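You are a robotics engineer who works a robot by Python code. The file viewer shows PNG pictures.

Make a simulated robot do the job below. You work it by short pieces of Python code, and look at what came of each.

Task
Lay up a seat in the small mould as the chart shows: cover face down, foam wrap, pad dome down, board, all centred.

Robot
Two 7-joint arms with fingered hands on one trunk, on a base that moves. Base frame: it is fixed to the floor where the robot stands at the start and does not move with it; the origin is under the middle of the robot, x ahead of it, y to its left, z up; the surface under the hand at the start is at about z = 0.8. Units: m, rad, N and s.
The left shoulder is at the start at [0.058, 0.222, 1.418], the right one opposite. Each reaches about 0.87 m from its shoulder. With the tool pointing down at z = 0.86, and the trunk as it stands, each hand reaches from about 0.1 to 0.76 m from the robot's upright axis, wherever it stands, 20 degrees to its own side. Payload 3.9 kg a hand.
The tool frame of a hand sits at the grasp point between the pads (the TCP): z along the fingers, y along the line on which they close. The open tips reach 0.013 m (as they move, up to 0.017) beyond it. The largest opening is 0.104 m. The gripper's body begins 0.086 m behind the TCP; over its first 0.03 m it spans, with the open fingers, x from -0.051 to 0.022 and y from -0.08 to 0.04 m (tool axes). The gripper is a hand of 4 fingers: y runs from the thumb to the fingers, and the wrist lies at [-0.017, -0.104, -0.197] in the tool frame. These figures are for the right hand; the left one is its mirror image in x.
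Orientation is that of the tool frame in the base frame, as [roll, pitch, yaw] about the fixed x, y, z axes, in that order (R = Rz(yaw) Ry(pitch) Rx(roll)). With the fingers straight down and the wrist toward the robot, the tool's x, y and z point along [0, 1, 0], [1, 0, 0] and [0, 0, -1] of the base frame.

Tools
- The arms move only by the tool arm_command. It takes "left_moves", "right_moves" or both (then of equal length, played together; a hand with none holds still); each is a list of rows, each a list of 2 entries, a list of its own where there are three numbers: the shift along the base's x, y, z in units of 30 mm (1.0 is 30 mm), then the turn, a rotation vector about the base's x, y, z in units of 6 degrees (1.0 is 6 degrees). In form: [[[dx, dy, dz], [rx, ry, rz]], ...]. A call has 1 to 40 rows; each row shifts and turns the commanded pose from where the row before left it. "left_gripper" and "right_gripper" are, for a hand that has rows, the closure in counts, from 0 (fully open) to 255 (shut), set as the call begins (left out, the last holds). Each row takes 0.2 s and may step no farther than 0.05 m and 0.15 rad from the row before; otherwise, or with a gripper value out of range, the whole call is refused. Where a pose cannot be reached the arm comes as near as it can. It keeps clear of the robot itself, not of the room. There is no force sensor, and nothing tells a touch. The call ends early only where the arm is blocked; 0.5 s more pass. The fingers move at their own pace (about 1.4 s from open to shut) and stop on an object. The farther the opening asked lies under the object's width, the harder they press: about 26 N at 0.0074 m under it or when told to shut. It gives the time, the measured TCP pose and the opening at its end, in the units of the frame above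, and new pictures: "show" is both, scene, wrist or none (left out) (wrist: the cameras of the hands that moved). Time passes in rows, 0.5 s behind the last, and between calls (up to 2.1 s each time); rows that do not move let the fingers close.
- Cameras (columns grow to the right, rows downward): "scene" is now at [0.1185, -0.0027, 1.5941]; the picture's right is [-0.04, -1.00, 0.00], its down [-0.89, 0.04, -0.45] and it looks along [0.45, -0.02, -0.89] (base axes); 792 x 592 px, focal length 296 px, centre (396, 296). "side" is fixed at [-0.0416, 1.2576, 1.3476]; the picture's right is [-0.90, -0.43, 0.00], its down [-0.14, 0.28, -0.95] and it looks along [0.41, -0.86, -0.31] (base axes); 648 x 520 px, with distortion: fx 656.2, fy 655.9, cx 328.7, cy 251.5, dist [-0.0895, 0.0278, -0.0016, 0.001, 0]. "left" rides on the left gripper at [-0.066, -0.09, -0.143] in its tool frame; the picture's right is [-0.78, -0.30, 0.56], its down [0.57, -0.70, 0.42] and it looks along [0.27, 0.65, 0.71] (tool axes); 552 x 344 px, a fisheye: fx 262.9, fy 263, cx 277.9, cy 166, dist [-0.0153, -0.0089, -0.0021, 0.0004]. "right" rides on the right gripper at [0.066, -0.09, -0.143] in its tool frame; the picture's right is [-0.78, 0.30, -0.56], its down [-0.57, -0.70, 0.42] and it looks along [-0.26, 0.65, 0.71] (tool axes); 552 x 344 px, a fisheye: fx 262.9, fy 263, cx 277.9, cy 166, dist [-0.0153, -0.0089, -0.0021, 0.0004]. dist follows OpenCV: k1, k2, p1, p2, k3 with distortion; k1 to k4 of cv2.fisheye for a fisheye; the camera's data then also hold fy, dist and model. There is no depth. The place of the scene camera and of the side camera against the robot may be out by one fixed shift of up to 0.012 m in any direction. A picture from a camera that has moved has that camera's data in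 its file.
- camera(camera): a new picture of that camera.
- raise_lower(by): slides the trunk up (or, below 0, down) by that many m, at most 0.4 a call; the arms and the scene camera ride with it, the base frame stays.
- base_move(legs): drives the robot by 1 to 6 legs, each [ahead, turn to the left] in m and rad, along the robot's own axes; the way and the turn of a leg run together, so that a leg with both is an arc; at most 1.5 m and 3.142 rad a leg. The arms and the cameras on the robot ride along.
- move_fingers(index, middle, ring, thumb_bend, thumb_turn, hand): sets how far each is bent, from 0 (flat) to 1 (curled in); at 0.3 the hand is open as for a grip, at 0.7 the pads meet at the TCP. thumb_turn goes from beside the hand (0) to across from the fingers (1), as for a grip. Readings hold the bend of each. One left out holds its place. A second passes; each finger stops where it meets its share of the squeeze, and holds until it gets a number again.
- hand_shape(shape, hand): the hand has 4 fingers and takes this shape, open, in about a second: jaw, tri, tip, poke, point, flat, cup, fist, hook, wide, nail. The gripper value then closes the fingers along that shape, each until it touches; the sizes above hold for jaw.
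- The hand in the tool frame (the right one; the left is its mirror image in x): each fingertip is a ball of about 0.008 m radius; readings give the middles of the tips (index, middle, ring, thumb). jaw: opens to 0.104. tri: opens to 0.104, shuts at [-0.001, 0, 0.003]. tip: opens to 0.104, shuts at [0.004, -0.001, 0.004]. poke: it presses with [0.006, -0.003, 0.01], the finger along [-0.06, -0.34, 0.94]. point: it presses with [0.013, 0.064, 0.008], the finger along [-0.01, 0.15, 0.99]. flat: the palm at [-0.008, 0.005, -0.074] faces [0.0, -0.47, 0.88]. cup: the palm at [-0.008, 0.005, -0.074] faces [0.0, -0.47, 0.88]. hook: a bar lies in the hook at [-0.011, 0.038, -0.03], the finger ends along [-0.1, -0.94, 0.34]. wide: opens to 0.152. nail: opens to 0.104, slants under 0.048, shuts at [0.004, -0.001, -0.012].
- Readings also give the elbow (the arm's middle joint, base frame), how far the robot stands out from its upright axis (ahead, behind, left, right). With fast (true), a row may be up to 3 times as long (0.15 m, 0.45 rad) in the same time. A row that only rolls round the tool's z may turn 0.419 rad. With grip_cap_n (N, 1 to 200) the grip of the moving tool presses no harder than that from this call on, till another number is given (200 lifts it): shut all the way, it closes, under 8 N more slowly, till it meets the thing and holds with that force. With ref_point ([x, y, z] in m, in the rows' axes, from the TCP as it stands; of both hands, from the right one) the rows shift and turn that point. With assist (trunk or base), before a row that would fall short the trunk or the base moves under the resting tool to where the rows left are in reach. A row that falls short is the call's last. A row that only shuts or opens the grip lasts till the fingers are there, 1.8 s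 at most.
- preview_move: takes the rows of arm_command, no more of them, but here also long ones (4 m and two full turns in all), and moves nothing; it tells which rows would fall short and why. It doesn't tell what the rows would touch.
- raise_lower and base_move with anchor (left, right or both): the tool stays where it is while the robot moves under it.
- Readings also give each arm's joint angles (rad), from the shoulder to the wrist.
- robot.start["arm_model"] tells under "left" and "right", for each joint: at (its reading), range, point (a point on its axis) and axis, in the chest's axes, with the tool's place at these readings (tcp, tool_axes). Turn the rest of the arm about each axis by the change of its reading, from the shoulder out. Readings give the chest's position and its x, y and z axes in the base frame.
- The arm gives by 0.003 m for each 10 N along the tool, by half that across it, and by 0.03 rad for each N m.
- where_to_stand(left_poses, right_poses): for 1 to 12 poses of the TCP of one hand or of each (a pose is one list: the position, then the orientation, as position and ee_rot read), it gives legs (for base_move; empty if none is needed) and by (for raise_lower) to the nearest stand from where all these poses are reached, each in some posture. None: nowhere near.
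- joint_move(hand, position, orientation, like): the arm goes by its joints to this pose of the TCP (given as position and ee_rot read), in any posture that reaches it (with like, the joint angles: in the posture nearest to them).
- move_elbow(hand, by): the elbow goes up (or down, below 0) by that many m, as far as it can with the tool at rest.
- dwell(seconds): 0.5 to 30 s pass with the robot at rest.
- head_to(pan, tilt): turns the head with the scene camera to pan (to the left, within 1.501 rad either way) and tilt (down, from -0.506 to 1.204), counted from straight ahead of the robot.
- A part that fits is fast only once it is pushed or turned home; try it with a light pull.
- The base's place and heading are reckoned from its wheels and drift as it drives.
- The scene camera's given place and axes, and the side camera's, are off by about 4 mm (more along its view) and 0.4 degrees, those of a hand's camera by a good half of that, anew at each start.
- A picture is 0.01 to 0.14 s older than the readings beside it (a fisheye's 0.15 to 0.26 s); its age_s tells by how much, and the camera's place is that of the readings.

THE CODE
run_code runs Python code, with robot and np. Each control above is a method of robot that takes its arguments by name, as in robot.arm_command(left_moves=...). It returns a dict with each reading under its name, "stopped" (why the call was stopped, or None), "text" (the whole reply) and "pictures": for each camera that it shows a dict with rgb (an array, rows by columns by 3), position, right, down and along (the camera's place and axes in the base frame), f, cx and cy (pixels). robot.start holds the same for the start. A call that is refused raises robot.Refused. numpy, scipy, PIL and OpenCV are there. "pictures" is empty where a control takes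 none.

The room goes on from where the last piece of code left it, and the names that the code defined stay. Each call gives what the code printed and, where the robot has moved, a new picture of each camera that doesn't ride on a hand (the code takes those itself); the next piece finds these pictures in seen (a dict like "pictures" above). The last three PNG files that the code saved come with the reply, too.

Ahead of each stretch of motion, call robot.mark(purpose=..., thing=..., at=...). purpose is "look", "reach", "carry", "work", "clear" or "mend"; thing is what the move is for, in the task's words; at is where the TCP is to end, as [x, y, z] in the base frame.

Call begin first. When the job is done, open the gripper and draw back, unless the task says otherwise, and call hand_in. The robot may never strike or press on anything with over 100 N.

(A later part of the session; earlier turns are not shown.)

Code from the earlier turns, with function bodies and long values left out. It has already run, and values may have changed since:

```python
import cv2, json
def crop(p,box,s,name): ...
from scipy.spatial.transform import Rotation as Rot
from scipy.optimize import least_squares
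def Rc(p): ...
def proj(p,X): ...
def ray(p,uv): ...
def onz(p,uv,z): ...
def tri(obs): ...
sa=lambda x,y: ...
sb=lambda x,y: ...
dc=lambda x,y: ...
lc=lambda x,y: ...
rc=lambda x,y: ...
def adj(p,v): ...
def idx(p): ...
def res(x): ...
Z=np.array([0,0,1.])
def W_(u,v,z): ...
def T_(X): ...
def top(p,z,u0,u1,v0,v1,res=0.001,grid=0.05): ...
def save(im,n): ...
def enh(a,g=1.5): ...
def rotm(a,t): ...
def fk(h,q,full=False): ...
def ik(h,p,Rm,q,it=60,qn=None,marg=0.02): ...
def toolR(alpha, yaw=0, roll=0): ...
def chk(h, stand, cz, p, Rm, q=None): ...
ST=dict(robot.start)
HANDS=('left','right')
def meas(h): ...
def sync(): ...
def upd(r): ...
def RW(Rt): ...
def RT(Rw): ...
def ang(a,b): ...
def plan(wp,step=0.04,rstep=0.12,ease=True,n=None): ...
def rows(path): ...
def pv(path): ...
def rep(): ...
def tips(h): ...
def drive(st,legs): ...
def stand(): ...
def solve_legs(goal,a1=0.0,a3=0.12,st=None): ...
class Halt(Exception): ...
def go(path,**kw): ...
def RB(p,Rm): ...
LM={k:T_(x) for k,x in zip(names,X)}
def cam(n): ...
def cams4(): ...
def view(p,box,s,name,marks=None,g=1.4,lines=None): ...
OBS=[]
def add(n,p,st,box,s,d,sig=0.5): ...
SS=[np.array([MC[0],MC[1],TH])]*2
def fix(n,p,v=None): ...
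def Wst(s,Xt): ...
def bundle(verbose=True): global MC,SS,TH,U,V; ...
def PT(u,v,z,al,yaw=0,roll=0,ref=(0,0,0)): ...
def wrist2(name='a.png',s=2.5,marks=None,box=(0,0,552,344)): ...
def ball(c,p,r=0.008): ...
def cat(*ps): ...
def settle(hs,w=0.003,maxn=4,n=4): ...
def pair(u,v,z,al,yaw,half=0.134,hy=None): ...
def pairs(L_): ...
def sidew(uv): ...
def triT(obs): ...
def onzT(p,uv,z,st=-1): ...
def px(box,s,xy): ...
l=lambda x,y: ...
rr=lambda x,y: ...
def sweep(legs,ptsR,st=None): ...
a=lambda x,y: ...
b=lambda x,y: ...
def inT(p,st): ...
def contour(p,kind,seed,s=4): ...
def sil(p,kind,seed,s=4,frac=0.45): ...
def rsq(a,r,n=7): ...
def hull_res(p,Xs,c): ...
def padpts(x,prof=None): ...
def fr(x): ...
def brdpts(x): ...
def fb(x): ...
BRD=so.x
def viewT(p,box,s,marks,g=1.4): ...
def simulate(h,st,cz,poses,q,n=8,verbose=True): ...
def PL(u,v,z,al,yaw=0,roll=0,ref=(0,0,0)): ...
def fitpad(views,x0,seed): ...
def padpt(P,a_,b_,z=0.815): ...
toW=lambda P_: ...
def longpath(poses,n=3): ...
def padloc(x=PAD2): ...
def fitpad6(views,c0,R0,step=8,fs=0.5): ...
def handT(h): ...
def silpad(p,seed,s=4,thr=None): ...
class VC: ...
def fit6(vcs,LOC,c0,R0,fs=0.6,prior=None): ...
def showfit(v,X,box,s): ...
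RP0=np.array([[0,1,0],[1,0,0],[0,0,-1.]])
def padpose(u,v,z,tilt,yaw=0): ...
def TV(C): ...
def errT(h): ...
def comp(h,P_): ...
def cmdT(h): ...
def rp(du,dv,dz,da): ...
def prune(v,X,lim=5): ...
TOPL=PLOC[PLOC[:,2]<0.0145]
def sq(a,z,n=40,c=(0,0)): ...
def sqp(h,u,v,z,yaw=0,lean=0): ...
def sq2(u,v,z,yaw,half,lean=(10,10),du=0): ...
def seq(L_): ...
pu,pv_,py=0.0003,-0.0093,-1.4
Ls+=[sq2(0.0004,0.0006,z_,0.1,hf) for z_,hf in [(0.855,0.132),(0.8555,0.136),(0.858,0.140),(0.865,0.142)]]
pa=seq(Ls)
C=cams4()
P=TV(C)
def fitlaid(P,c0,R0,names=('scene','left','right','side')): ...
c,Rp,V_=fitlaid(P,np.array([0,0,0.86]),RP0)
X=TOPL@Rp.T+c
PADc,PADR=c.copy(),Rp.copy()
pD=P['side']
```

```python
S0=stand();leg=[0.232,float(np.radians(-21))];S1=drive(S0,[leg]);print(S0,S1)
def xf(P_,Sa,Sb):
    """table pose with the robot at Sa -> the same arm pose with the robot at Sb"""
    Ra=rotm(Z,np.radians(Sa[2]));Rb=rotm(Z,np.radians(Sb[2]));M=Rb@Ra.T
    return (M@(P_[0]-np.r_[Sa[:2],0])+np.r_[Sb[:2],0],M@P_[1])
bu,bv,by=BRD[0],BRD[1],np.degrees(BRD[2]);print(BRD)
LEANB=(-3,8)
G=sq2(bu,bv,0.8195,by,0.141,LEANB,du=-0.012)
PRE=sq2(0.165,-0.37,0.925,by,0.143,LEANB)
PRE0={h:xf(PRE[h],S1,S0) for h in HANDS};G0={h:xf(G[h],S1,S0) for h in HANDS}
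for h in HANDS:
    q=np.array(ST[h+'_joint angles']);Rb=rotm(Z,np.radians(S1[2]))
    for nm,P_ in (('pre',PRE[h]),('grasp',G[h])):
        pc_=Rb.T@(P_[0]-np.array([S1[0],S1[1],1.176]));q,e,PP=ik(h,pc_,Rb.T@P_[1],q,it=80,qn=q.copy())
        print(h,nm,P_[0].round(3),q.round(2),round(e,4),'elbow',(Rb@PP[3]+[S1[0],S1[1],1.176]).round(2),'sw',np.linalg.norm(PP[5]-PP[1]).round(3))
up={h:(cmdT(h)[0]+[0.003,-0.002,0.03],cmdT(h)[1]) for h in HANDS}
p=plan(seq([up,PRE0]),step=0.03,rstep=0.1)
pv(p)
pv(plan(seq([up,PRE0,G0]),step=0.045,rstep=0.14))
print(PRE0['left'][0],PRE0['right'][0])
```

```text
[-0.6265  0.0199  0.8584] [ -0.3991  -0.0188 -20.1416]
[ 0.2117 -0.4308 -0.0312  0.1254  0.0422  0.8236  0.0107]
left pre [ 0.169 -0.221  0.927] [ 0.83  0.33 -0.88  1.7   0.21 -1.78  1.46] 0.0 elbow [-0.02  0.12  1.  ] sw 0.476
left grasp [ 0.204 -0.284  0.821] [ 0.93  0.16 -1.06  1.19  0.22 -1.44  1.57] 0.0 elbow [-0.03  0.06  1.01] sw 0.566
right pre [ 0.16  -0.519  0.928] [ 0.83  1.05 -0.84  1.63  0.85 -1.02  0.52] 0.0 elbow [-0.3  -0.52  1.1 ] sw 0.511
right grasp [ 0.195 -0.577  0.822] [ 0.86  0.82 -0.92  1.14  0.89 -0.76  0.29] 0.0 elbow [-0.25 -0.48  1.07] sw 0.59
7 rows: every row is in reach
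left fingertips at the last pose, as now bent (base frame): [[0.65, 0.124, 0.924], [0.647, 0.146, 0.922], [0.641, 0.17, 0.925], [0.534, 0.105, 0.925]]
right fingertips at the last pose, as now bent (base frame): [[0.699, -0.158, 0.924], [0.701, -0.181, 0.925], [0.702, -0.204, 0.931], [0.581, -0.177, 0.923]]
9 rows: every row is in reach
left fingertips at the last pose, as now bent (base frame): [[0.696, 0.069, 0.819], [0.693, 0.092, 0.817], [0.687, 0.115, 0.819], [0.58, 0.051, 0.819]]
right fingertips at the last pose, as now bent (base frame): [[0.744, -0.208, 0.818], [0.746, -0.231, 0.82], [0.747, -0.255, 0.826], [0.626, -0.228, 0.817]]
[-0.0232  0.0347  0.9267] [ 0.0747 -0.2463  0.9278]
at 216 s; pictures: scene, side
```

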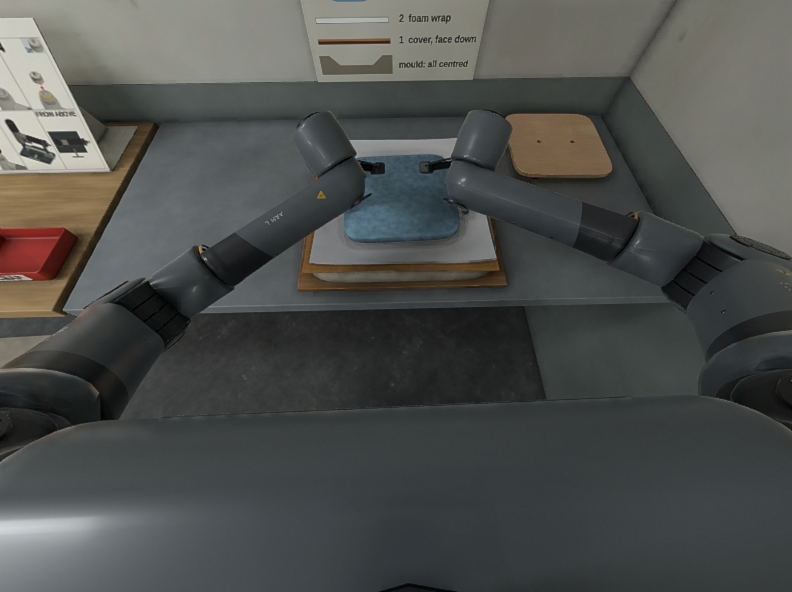

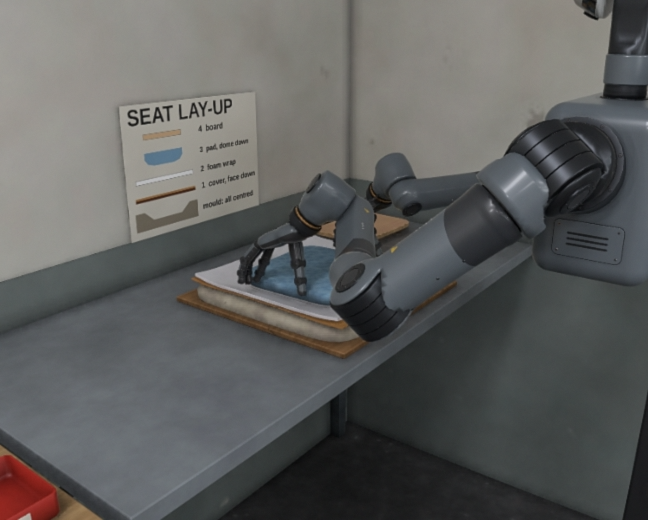

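```python
leg=[0.21,float(np.radians(-19))];S1=drive(S0,[leg]);print(S1)
PRE0={h:xf(PRE[h],S1,S0) for h in HANDS}
p=plan(seq([up,PRE0]),step=0.028,rstep=0.1)
print([ (T_(q[0]).round(3)) for q in p['left']])
robot.mark(purpose='reach',thing='board',at=[float(x) for x in toW(G['right'])[0]])
r=go(p)
print(ST['stands out'])
for h in HANDS:
    e=T_(ST[h+'_elbow']);print(h,'elbow at S1',xf((e,np.eye(3)),S0,S1)[0].round(3))
C=cams4();P=TV(C)
c,Rp,V_=fitlaid(P,PADc,PADR,names=('scene','right','side'))
save(np.vstack([view(C[h],(0,0,552,344),2,None) for h in HANDS]),'b.png')
```

```text
[ -0.4198  -0.0115 -18.1416]
[array([0.002, 0.148, 0.885]), array([0.003, 0.144, 0.902]), array([0.004, 0.135, 0.91 ]), array([0.004, 0.118, 0.917]), array([0.004, 0.095, 0.922]), array([0.003, 0.066, 0.925]), array([0.   , 0.031, 0.927]), array([-0.001,  0.014,  0.927])]
left T [-0.0011  0.0136  0.927 ] err mm [-0.1  0.1  0.3] rot [ 0.001  0.004 -0.005] w 0.0968 q [ 0.85  0.21 -0.82  1.55  0.15 -1.72  1.35] elb [-0.32  0.25  1.  ]
right T [ 0.0881 -0.2729  0.9232] err mm [ 1.1 -2.1 -4.6] rot [-0.001  0.001  0.001] w 0.0946 q [ 0.83  1.02 -0.82  1.53  0.86 -1.01  0.47] elb [-0.35 -0.41  1.1 ]
t 219.2 chest [-0.0061, 0.2075, 1.1765] base [-0.0049, 0.2094, -0.157]
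[0.79, 0.239, 0.299, 0.504]
left elbow at S1 [-0.052  0.103  1.005]
right elbow at S1 [-0.296 -0.505  1.102]
  inl 0.94 rms 0.56 max out 0.8
  inl 0.9 rms 0.67 max out 2.2
  inl 0.91 rms 0.56 max out 0.5
[0.0028 0.0028 0.8571] [-0.41 -0.17  2.75]
at 220 s; pictures: scene, side, b.png
```

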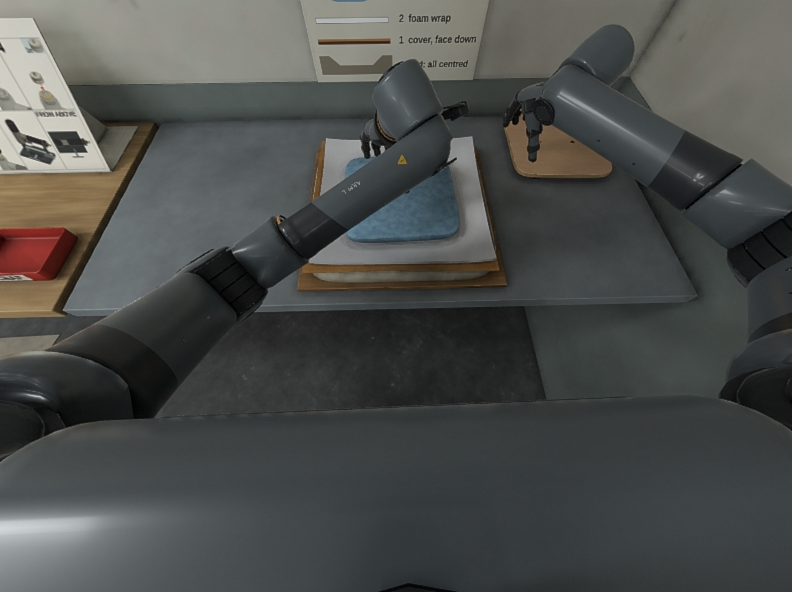

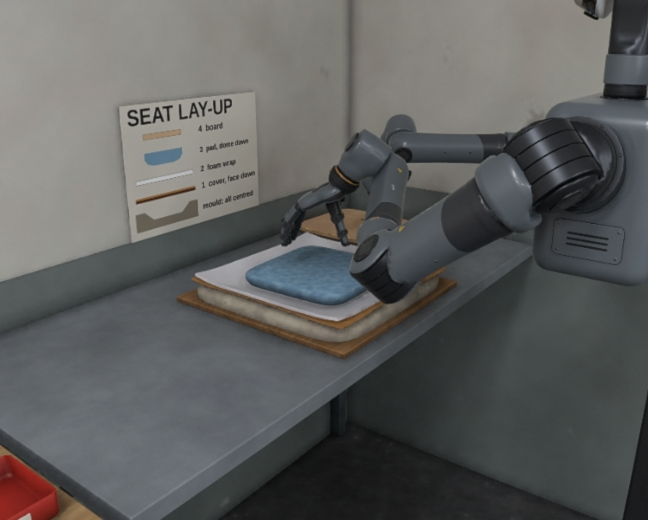

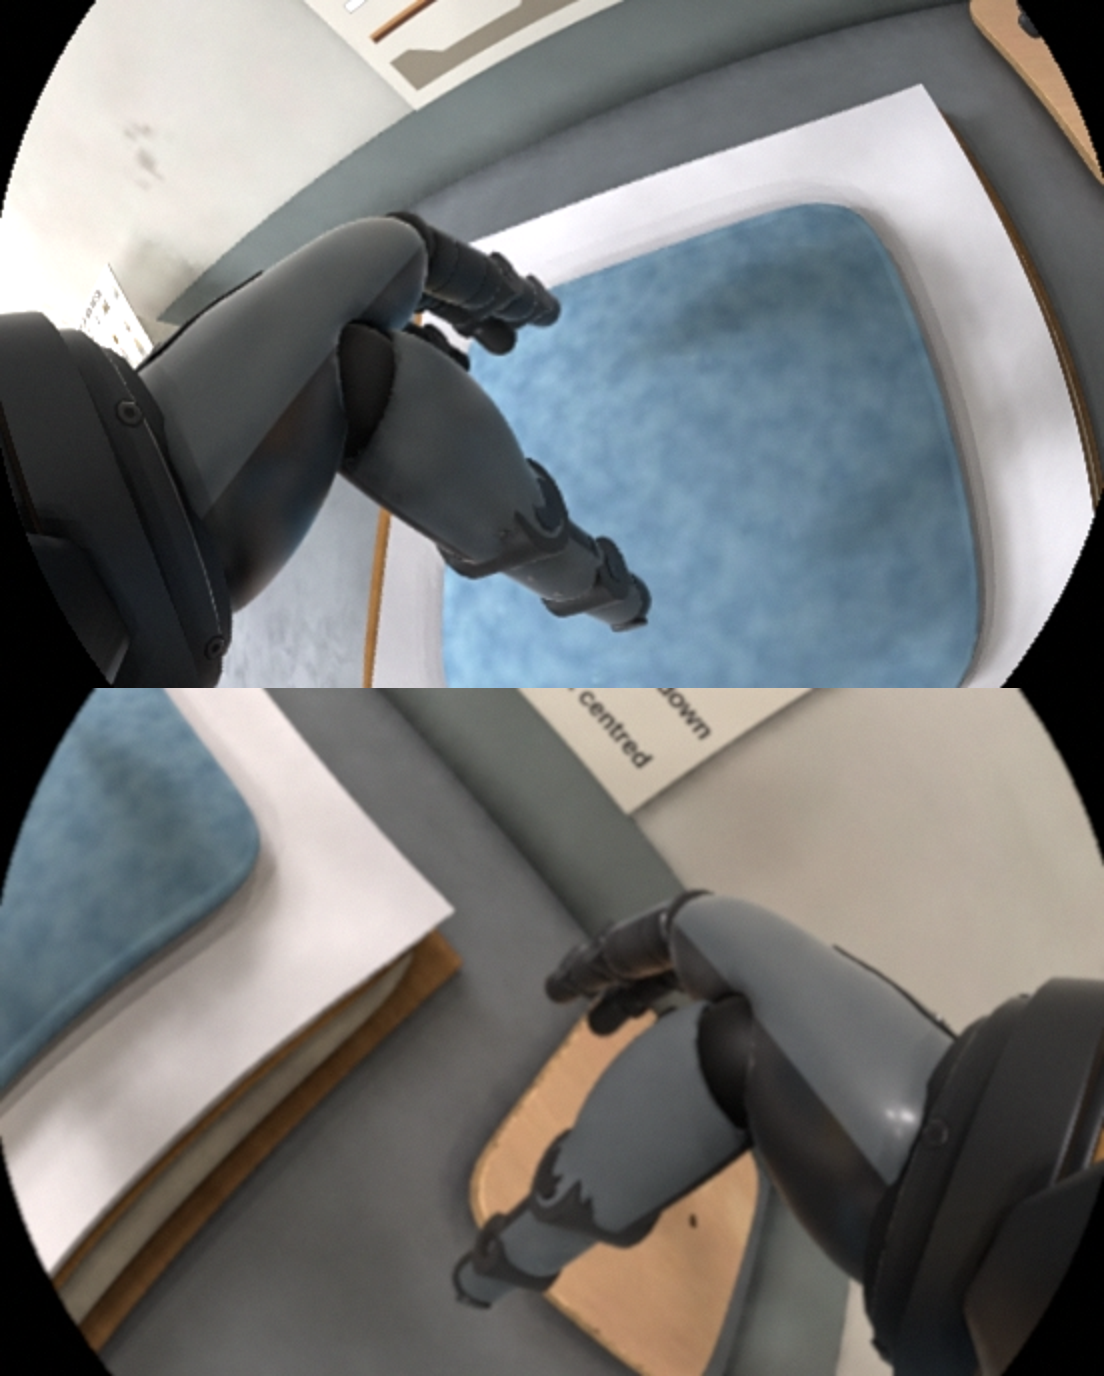

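```python
Cpad=C
robot.mark(purpose='reach',thing='board',at=[float(x) for x in toW(G['right'])[0]])
r=upd(robot.base_move(legs=[leg]));print(r.get('stopped'));sync();rep();print(stand(),ST['stands out'])
C=cams4();P=TV(C)
save(view(C['scene'],(150,60,650,420),2.6,None),'a.png')
save(np.vstack([view(C[h],(0,0,552,344),2,None) for h in HANDS]),'b.png')
```

```text
None
left T [ 0.171  -0.2144  0.9284] err mm [0. 0. 0.] rot [0. 0. 0.] w 0.0968 q [ 0.85  0.22 -0.82  1.55  0.14 -1.72  1.35] elb [-0.05  0.11  1.  ]
right T [ 0.1645 -0.5136  0.9252] err mm [0. 0. 0.] rot [0. 0. 0.] w 0.0946 q [ 0.83  1.02 -0.81  1.54  0.86 -1.01  0.47] elb [-0.29 -0.5   1.1 ]
t 222.2 chest [0.1909, 0.1445, 1.1752] base [0.1922, 0.1415, -0.48]
[ -0.4207  -0.0133 -17.6482] [0.79, 0.238, 0.3, 0.504]
at 223 s; pictures: scene, side, a.png, b.png
```

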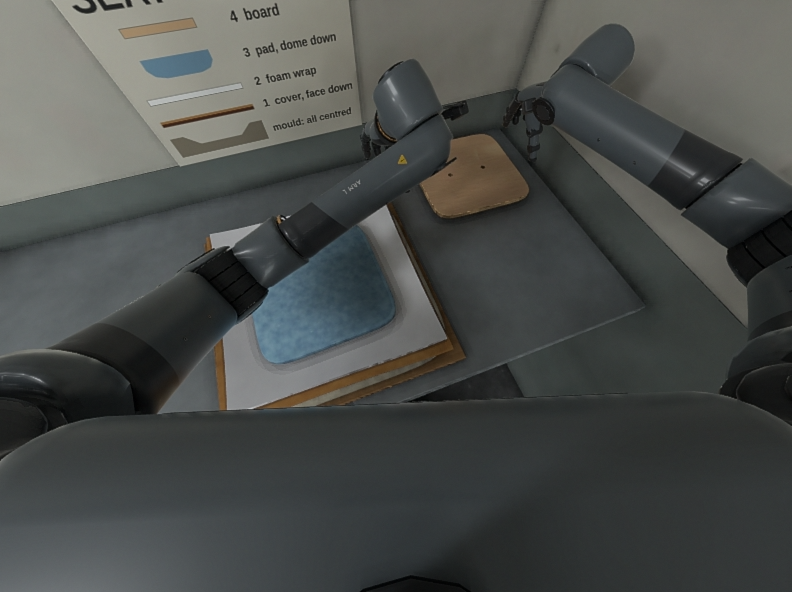

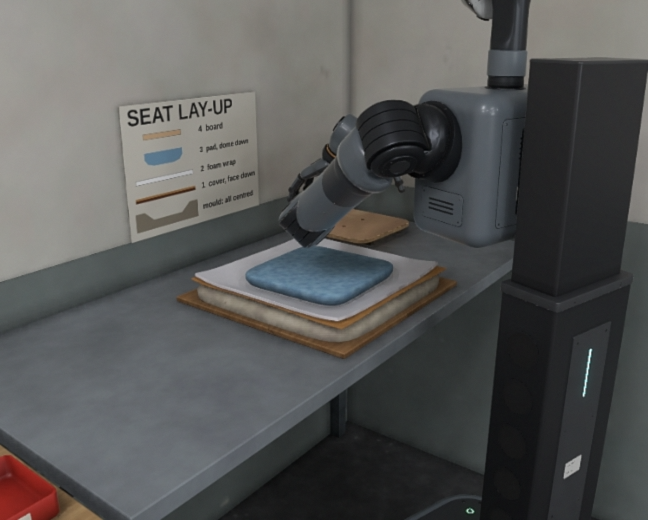

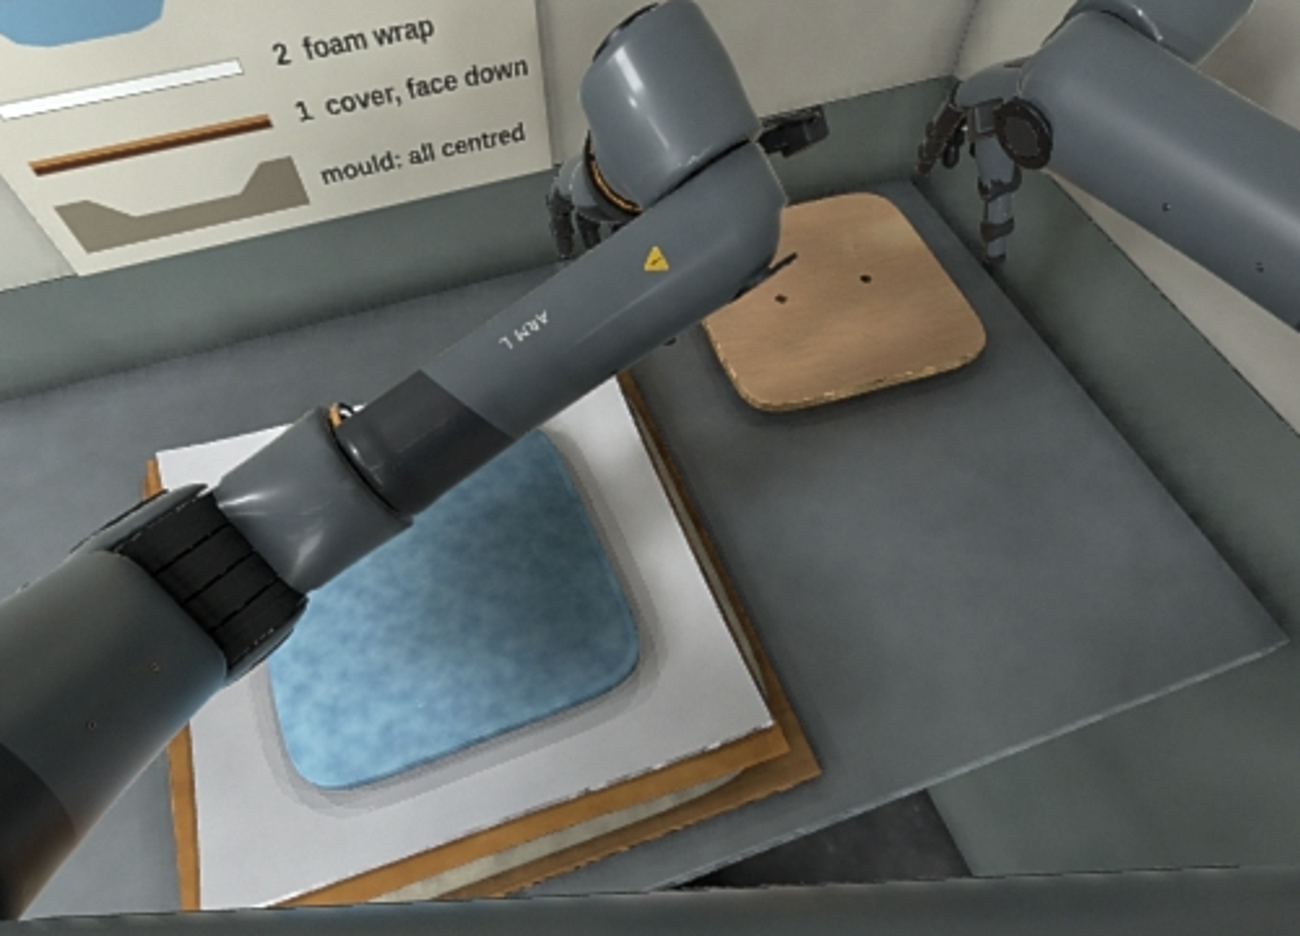

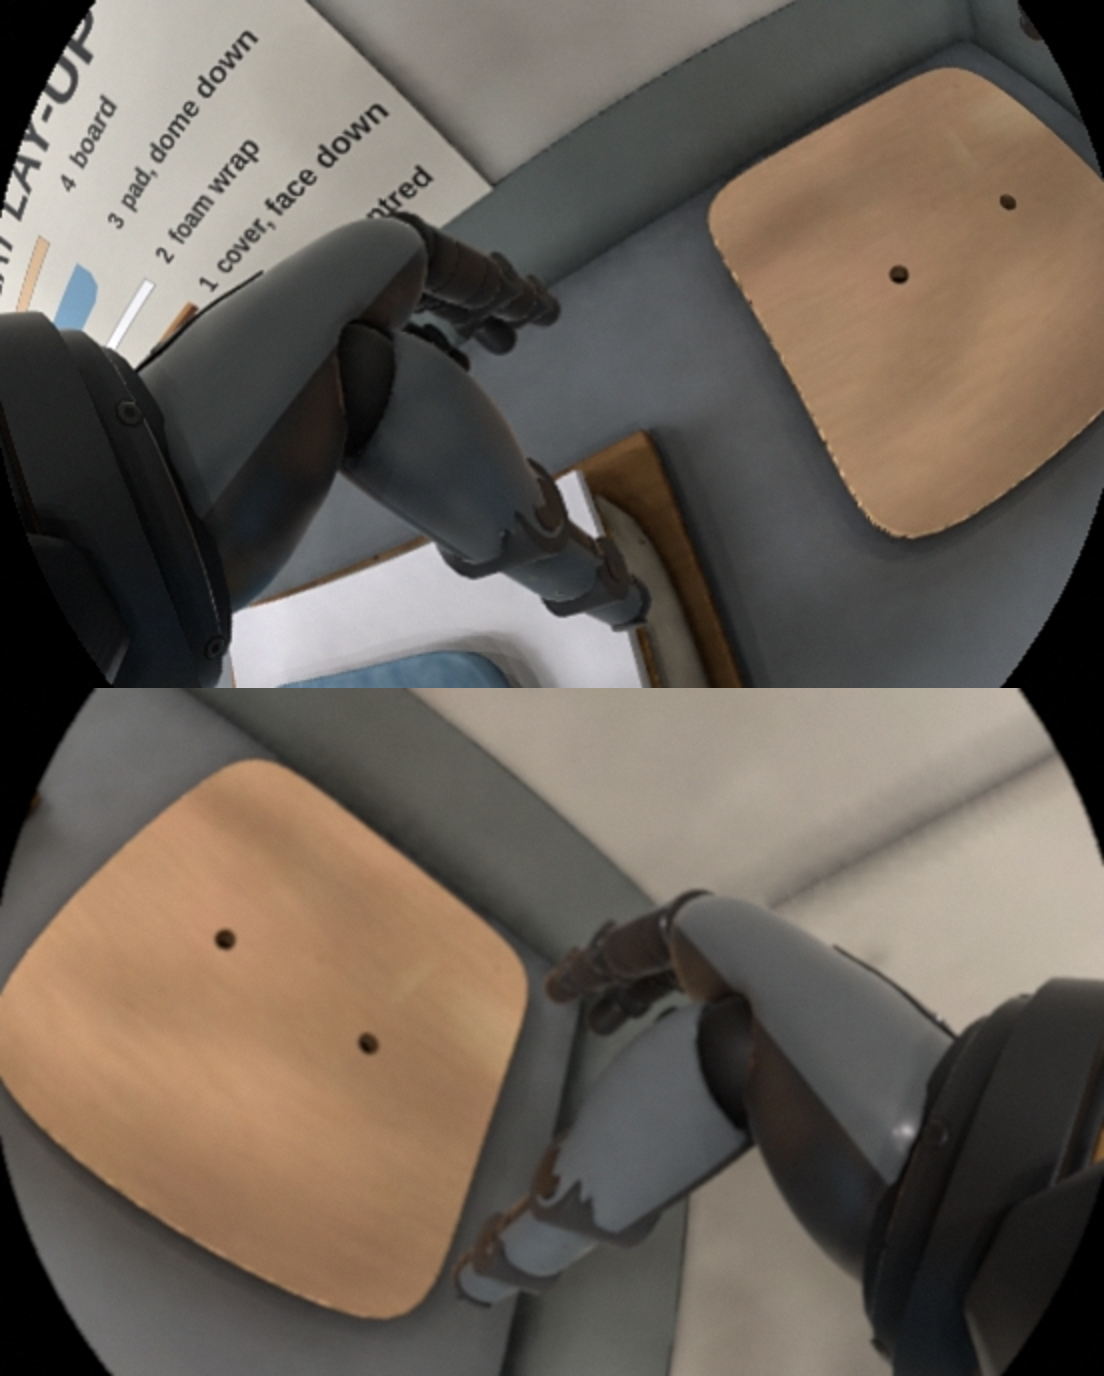

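```python
SS.append(SS[-1].copy());k=len(SS)-1;kprev=k-1
add('scene',C['scene'],k,(150,60),2.6,{'base NR':(820,769),'table NR':(1289,641),'hole1':(781,299),'hole2':(865.5,279)})
add('left',C['left'],k,(0,0),2,{'hole1':(899,274),'hole2':(1008,202),'base FR':(644,431)})
add('right',C['right'],k,(0,0),2,{'hole1':(225.5,251.5),'hole2':(368.5,355.5)})
bundle(False);print(SS[-2],SS[-1],stand());rep()
P=TV(C)
for n,kk,uv in [(o[0],o[3],o[4]) for o in OBS if o[2]==k]: print(n,kk,(proj(P[n],LM[kk])[0]-uv).round(2))
print(LM['hole1'],LM['hole2'])
def silbrd(p,seed,s=4,thr=0.11):
    im=cv2.GaussianBlur(cv2.resize(p['rgb'],None,fx=s,fy=s,interpolation=cv2.INTER_CUBIC).astype(float),(0,0),1.5)
    uv=(proj(p,seed)[0]+0.5)*s;x,y=int(uv[0]),int(uv[1])
    f=im[...,0]-im[...,2];fi=np.median(f[y-20:y+20,x-20:x+20])
    m=(f>fi*0.5).astype(np.uint8);m=cv2.morphologyEx(m,cv2.MORPH_OPEN,np.ones((9,9),np.uint8))
    n,lab=cv2.connectedComponents(m);m=(lab==lab[y,x]).astype(np.uint8)
    c=max(cv2.findContours(m,cv2.RETR_EXTERNAL,cv2.CHAIN_APPROX_NONE)[0],key=len)[:,0,:]
    c=(c+0.5)/s-0.5;H,W=p['rgb'].shape[:2]
    return c[(c[:,0]>1)&(c[:,0]<W-2)&(c[:,1]>1)&(c[:,1]<H-2)]
def bloc(a=0.1254,r=0.0422,t=0.011): return np.vstack([np.c_[rsq(a,r),np.zeros(28)],np.c_[rsq(a,r),np.full(28,-t)]])
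c0=np.array([BRD[0],BRD[1],0.8245]);R0=rotm(Z,BRD[2])
V_={n:VC(P[n],silbrd(P[n],c0+[-0.04,0,0])[::8]) for n in ('scene','left','right')}
for n,v in V_.items(): prune(v,bloc()@R0.T+c0,6 if n!='scene' else 3)
def f(x): 
    X=bloc(x[4],x[5])@rotm(Z,x[3]).T+x[:3];return np.concatenate([v.res(X) for v in V_.values()])
so=least_squares(f,np.r_[c0,BRD[2],0.1254,0.042],loss='cauchy',f_scale=0.6,x_scale=0.01);x=so.x;print(x.round(4),np.degrees(x[3]))
BX=x.copy();X=bloc(x[4],x[5])@rotm(Z,x[3]).T+x[:3]
save(np.vstack([showfit(V_[h],X,(0,0,552,344),2) for h in HANDS]),'b.png')
```

```text
[ 0.6086  0.0825 -0.1711] [ 0.6092  0.0845 -0.1685] [ -0.4207  -0.0138 -17.8459]
left T [ 0.1703 -0.2169  0.9284] err mm [0. 0. 0.] rot [0. 0. 0.] w 0.0968 q [ 0.85  0.22 -0.82  1.55  0.14 -1.72  1.35] elb [-0.05  0.11  1.  ]
right T [ 0.1628 -0.5161  0.9252] err mm [0. 0. 0.] rot [0. 0. 0.] w 0.0946 q [ 0.83  1.02 -0.81  1.54  0.86 -1.01  0.47] elb [-0.29 -0.5   1.1 ]
t 222.2 chest [0.1909, 0.1445, 1.1752] base [0.1922, 0.1415, -0.48]
scene base NR [0.01 0.82]
scene table NR [-0.02 -0.23]
scene hole1 [-0.15 -0.06]
scene hole2 [ 0.04 -0.26]
left hole1 [-0.29 -0.05]
left hole2 [ 0.17 -0.27]
left base FR [ 0.  -0.3]
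right hole1 [0.02 0.22]
right hole2 [-0.28  0.1 ]
[ 0.2121 -0.3848  0.8245] [ 0.209  -0.4754  0.8244]
[ 0.2086 -0.4299  0.8268 -0.0346  0.1247  0.044 ] -1.9811430679371234
at 223 s; pictures: b.png
```

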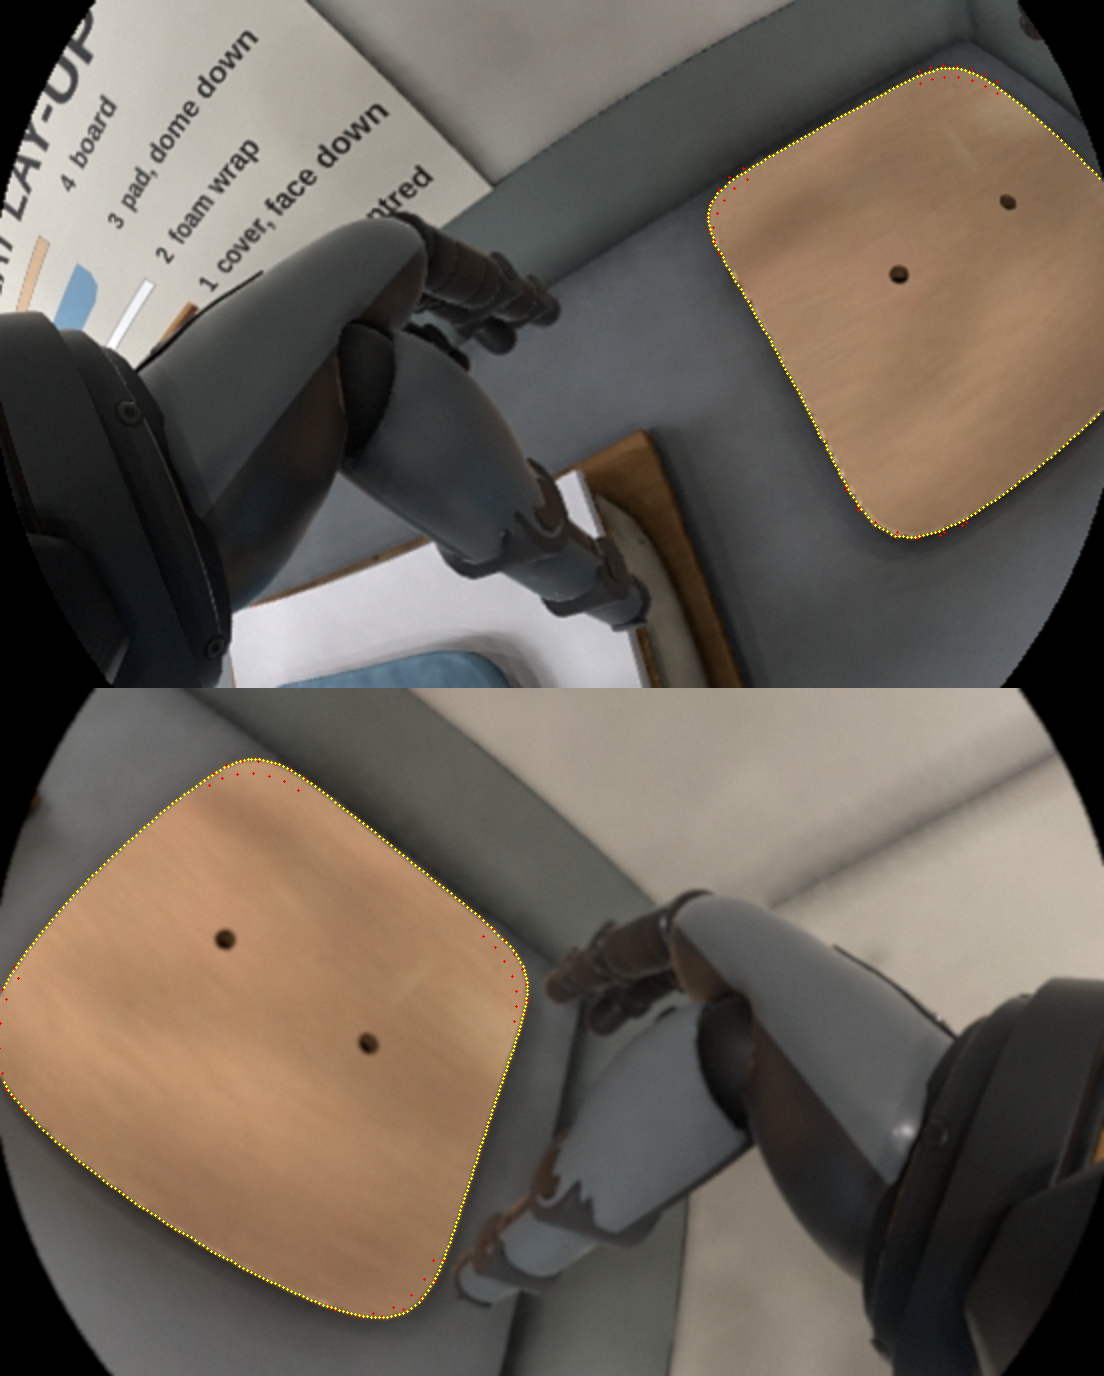

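```python
bu,bv,by=0.2095,-0.430,-1.95;DU=-0.005
Ws=[sq2(0.198,-0.42,0.882,by,0.141,LEANB,DU),sq2(bu,bv,0.848,by,0.1405,LEANB,DU),sq2(bu,bv,0.8215,by,0.1405,LEANB,DU)]
p=plan(seq(Ws),step=0.02,rstep=0.1)
pv(p)
print([T_(q[0]).round(3) for q in p['right']])
robot.mark(purpose='reach',thing='board',at=[float(x) for x in p['right'][-1][0]])
r=go(p)
print(tips('left').round(4),tips('right').round(4),ST['left_bend'],ST['right_bend'],ST['stands out'])
C=cams4();P=TV(C)
save(view(C['scene'],(350,20,700,260),3.5,None),'a.png')
save(np.vstack([view(C[h],(0,0,552,344),2,None) for h in HANDS]),'b.png')
```

```text
9 rows: every row is in reach
left fingertips at the last pose, as now bent (base frame): [[0.824, -0.248, 0.821], [0.829, -0.225, 0.819], [0.832, -0.201, 0.821], [0.709, -0.224, 0.821]]
right fingertips at the last pose, as now bent (base frame): [[0.769, -0.524, 0.822], [0.763, -0.546, 0.823], [0.755, -0.569, 0.829], [0.652, -0.5, 0.821]]
[array([ 0.166, -0.525,  0.922]), array([ 0.172, -0.539,  0.915]), array([ 0.178, -0.551,  0.905]), array([ 0.183, -0.56 ,  0.894]), array([ 0.189, -0.568,  0.883]), array([ 0.196, -0.573,  0.867]), array([ 0.199, -0.576,  0.85 ]), array([ 0.199, -0.576,  0.832]), array([ 0.199, -0.576,  0.824])]
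left T [ 0.2084 -0.2844  0.8209] err mm [-0.9 -0.9 -2.3] rot [0.003 0.001 0.001] w 0.0968 q [ 1.01  0.04 -1.03  0.95  0.24 -1.32  1.5 ] elb [-0.06  0.05  1.03]
right T [ 0.2008 -0.5772  0.8237] err mm [ 1.4 -1.3 -0.6] rot [ 0.003  0.003 -0.001] w 0.0946 q [ 0.9   0.77 -0.89  0.98  0.93 -0.75  0.2 ] elb [-0.24 -0.46  1.07]
t 227.5 chest [0.1905, 0.1445, 1.1763] base [0.1921, 0.1415, -0.48]
[[ 0.2667 -0.2931  0.8191]
 [ 0.267  -0.2698  0.8171]
 [ 0.2665 -0.2455  0.8199]
 [ 0.149  -0.2885  0.8195]] [[ 0.2602 -0.5735  0.8221]
 [ 0.2583 -0.5959  0.8229]
 [ 0.2549 -0.6201  0.8291]
 [ 0.1409 -0.5691  0.8209]] [0.31, 0.3, 0.3, 0.34, 0.97] [0.32, 0.3, 0.3, 0.35, 0.98] [0.843, 0.238, 0.291, 0.443]
at 228 s; pictures: scene, side, a.png, b.png
```

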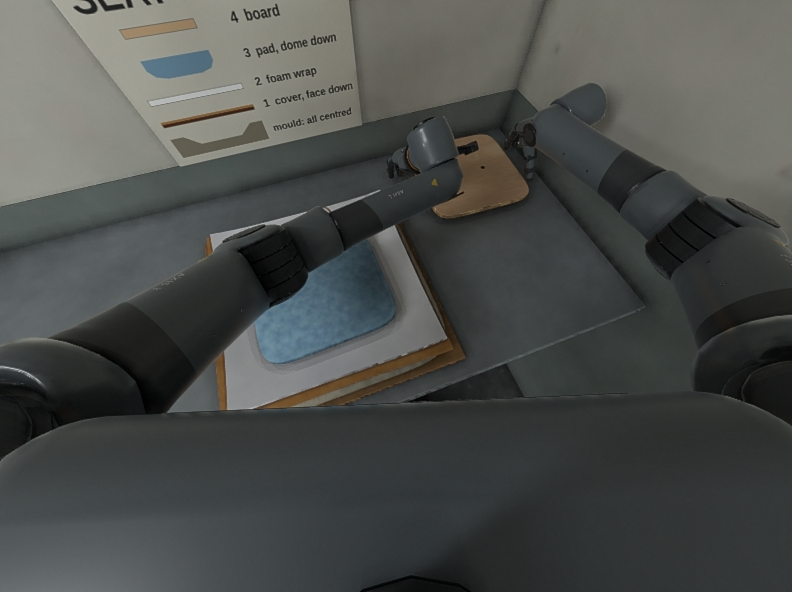

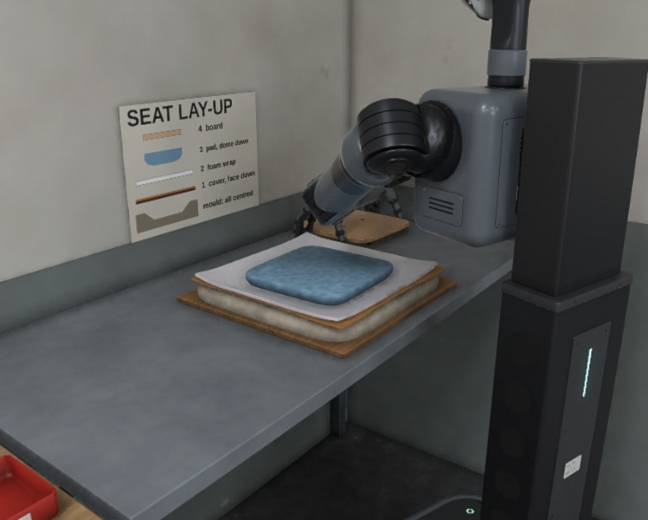

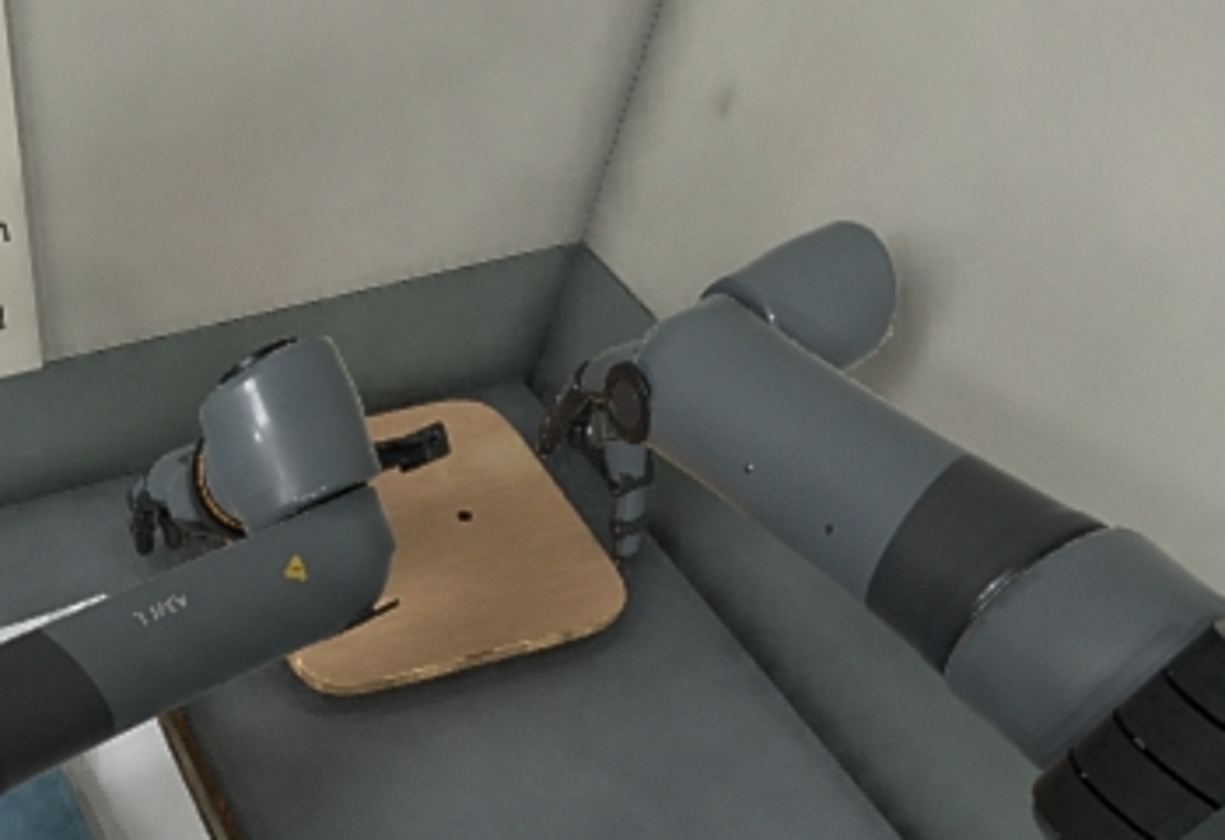

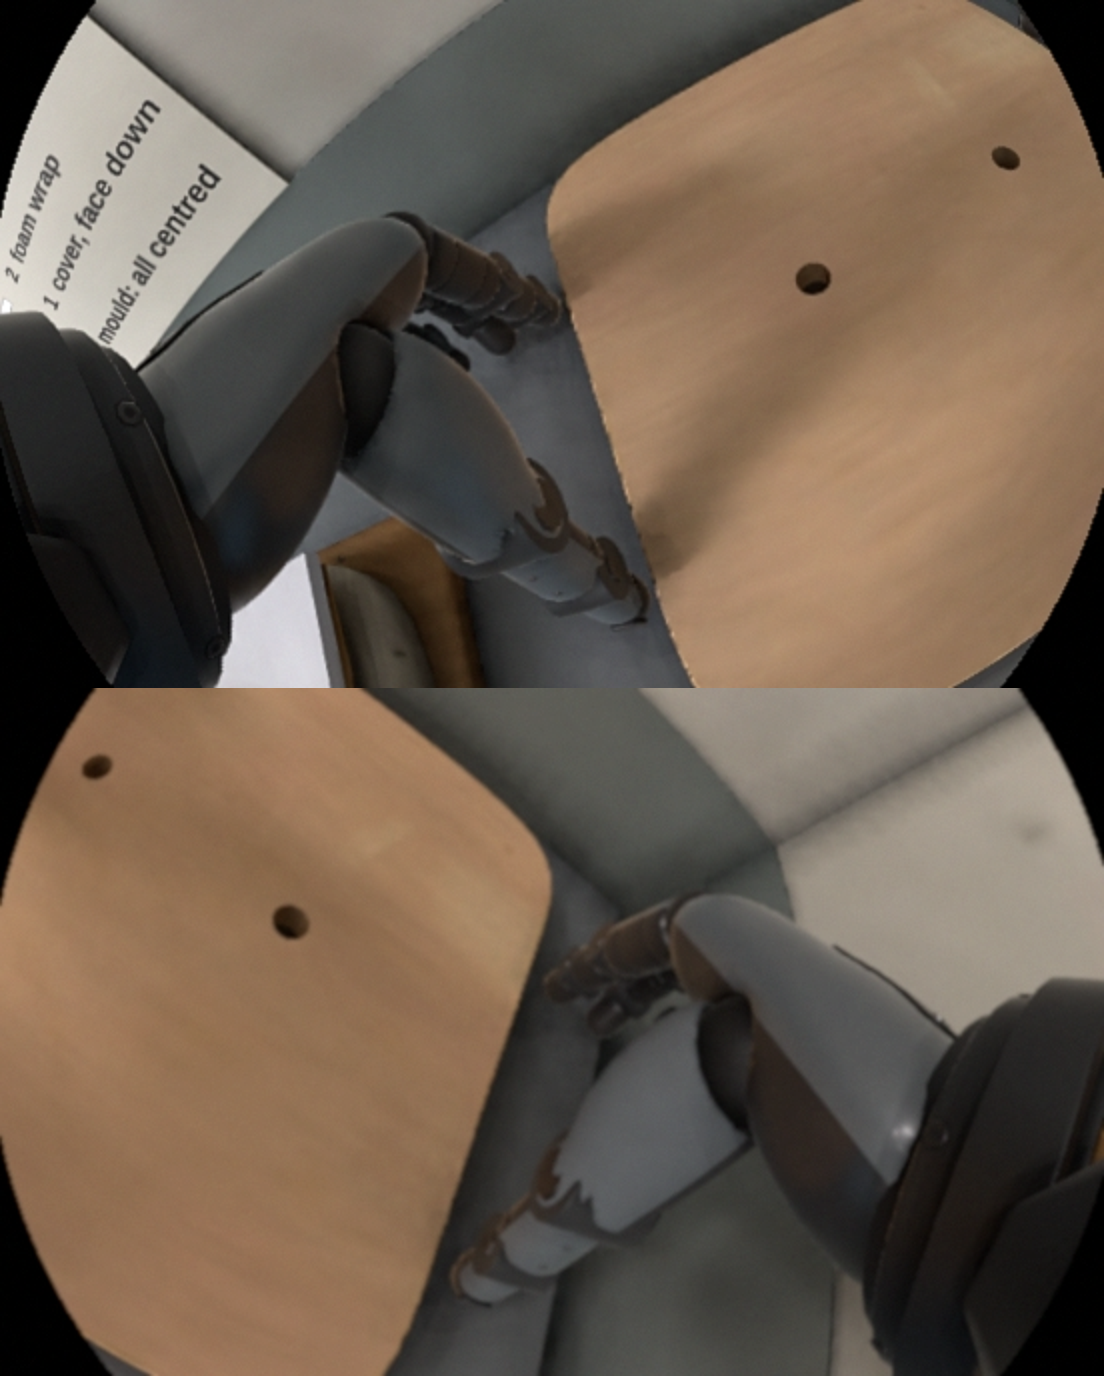

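```python
def holes(p,guess,w=14):
    o=[]
    for g in guess:
        uv=proj(p,g)[0];x,y=int(round(uv[0])),int(round(uv[1]));H,W=p['rgb'].shape[:2]
        if not(w<x<W-w and w<y<H-w): o.append(None);continue
        im=p['rgb'][y-w:y+w+1,x-w:x+w+1].astype(float).sum(2);bg=np.median(im)
        m=np.clip((0.85*bg-im)/(0.2*bg),0,1);yy,xx=np.mgrid[-w:w+1,-w:w+1];m*=(xx**2+yy**2<=w*w)
        o.append(np.array([x+(m*xx).sum()/m.sum(),y+(m*yy).sum()/m.sum()]))
    return o
HL=np.array([[0,0.0453,0],[0,-0.0453,0]])
def fitbrd(P,c0,R0,names=('left','right'),lim=8,A=0.125):
    LOC=bloc(A,0.043)
    V_={n:VC(P[n],silbrd(P[n],c0+R0@[-0.03,{'left':0.05,'right':-0.05}.get(n,0),0])[::8]) for n in names}
    for n,v in V_.items(): prune(v,LOC@R0.T+c0,lim if n in HANDS else 3)
    HO={n:holes(P[n],HL@R0.T+c0,16) for n in names if n in HANDS}
    def f(x):
        R=Rot.from_rotvec(x[3:]).as_matrix()@R0;c=c0+x[:3]
        r=[v.res(LOC@R.T+c) for v in V_.values()]
        for n,hs in HO.items():
            for hl,uv in zip(HL,hs):
                if uv is not None: r+=[proj(P[n],R@hl+c)[0]-uv]*10
        return np.concatenate(r)
    x=np.zeros(6)
    for q in (3,0.8): x=least_squares(f,x,loss='cauchy',f_scale=q,x_scale=[.01]*3+[.1]*3).x
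    R=Rot.from_rotvec(x[3:]).as_matrix()@R0;c=c0+x[:3];r=f(x)
    print('board',c.round(4),Rot.from_matrix(R).as_euler('xyz',degrees=True).round(2),'med res',np.median(abs(r)).round(2))
    return c,R,V_
c0=np.array([bu,bv,0.825]);R0=rotm(Z,np.radians(by))
cb,Rb_,V_=fitbrd(P,c0,R0)
for h in HANDS:
    print(h,((tips(h)-cb)@Rb_)[[0,3]].round(4))
    c1,R1,_=fitbrd(P,c0,R0,(h,));print('  own cam',((tips(h)-c1)@R1)[[0,3]].round(4))
X=bloc(0.125,0.043)@Rb_.T+cb
save(np.vstack([showfit(V_[h],np.vstack([X,tips(h),HL@Rb_.T+cb]),(0,0,552,344),2) for h in HANDS]),'b.png')
save(view(C['side'],(280,170,430,260),8,None),'c.png')
```

```text
board [ 0.2109 -0.4292  0.8236] [-1.07 -0.05 -1.81] med res 0.54
left [[ 0.0514  0.1378 -0.0019]
 [-0.0663  0.1387 -0.0015]]
board [ 0.2113 -0.4298  0.8226] [ 0.16  0.21 -1.54] med res 0.21
  own cam [[ 0.0517  0.1381 -0.0037]
 [-0.066   0.1395 -0.0038]]
right [[ 0.0539 -0.1426 -0.0042]
 [-0.0656 -0.1419 -0.0053]]
board [ 0.2098 -0.429   0.8265] [-0.06  0.02 -2.19] med res 0.25
  own cam [[ 0.0559 -0.1424 -0.0045]
 [-0.0636 -0.1426 -0.0057]]
at 228 s; pictures: b.png, c.png
```

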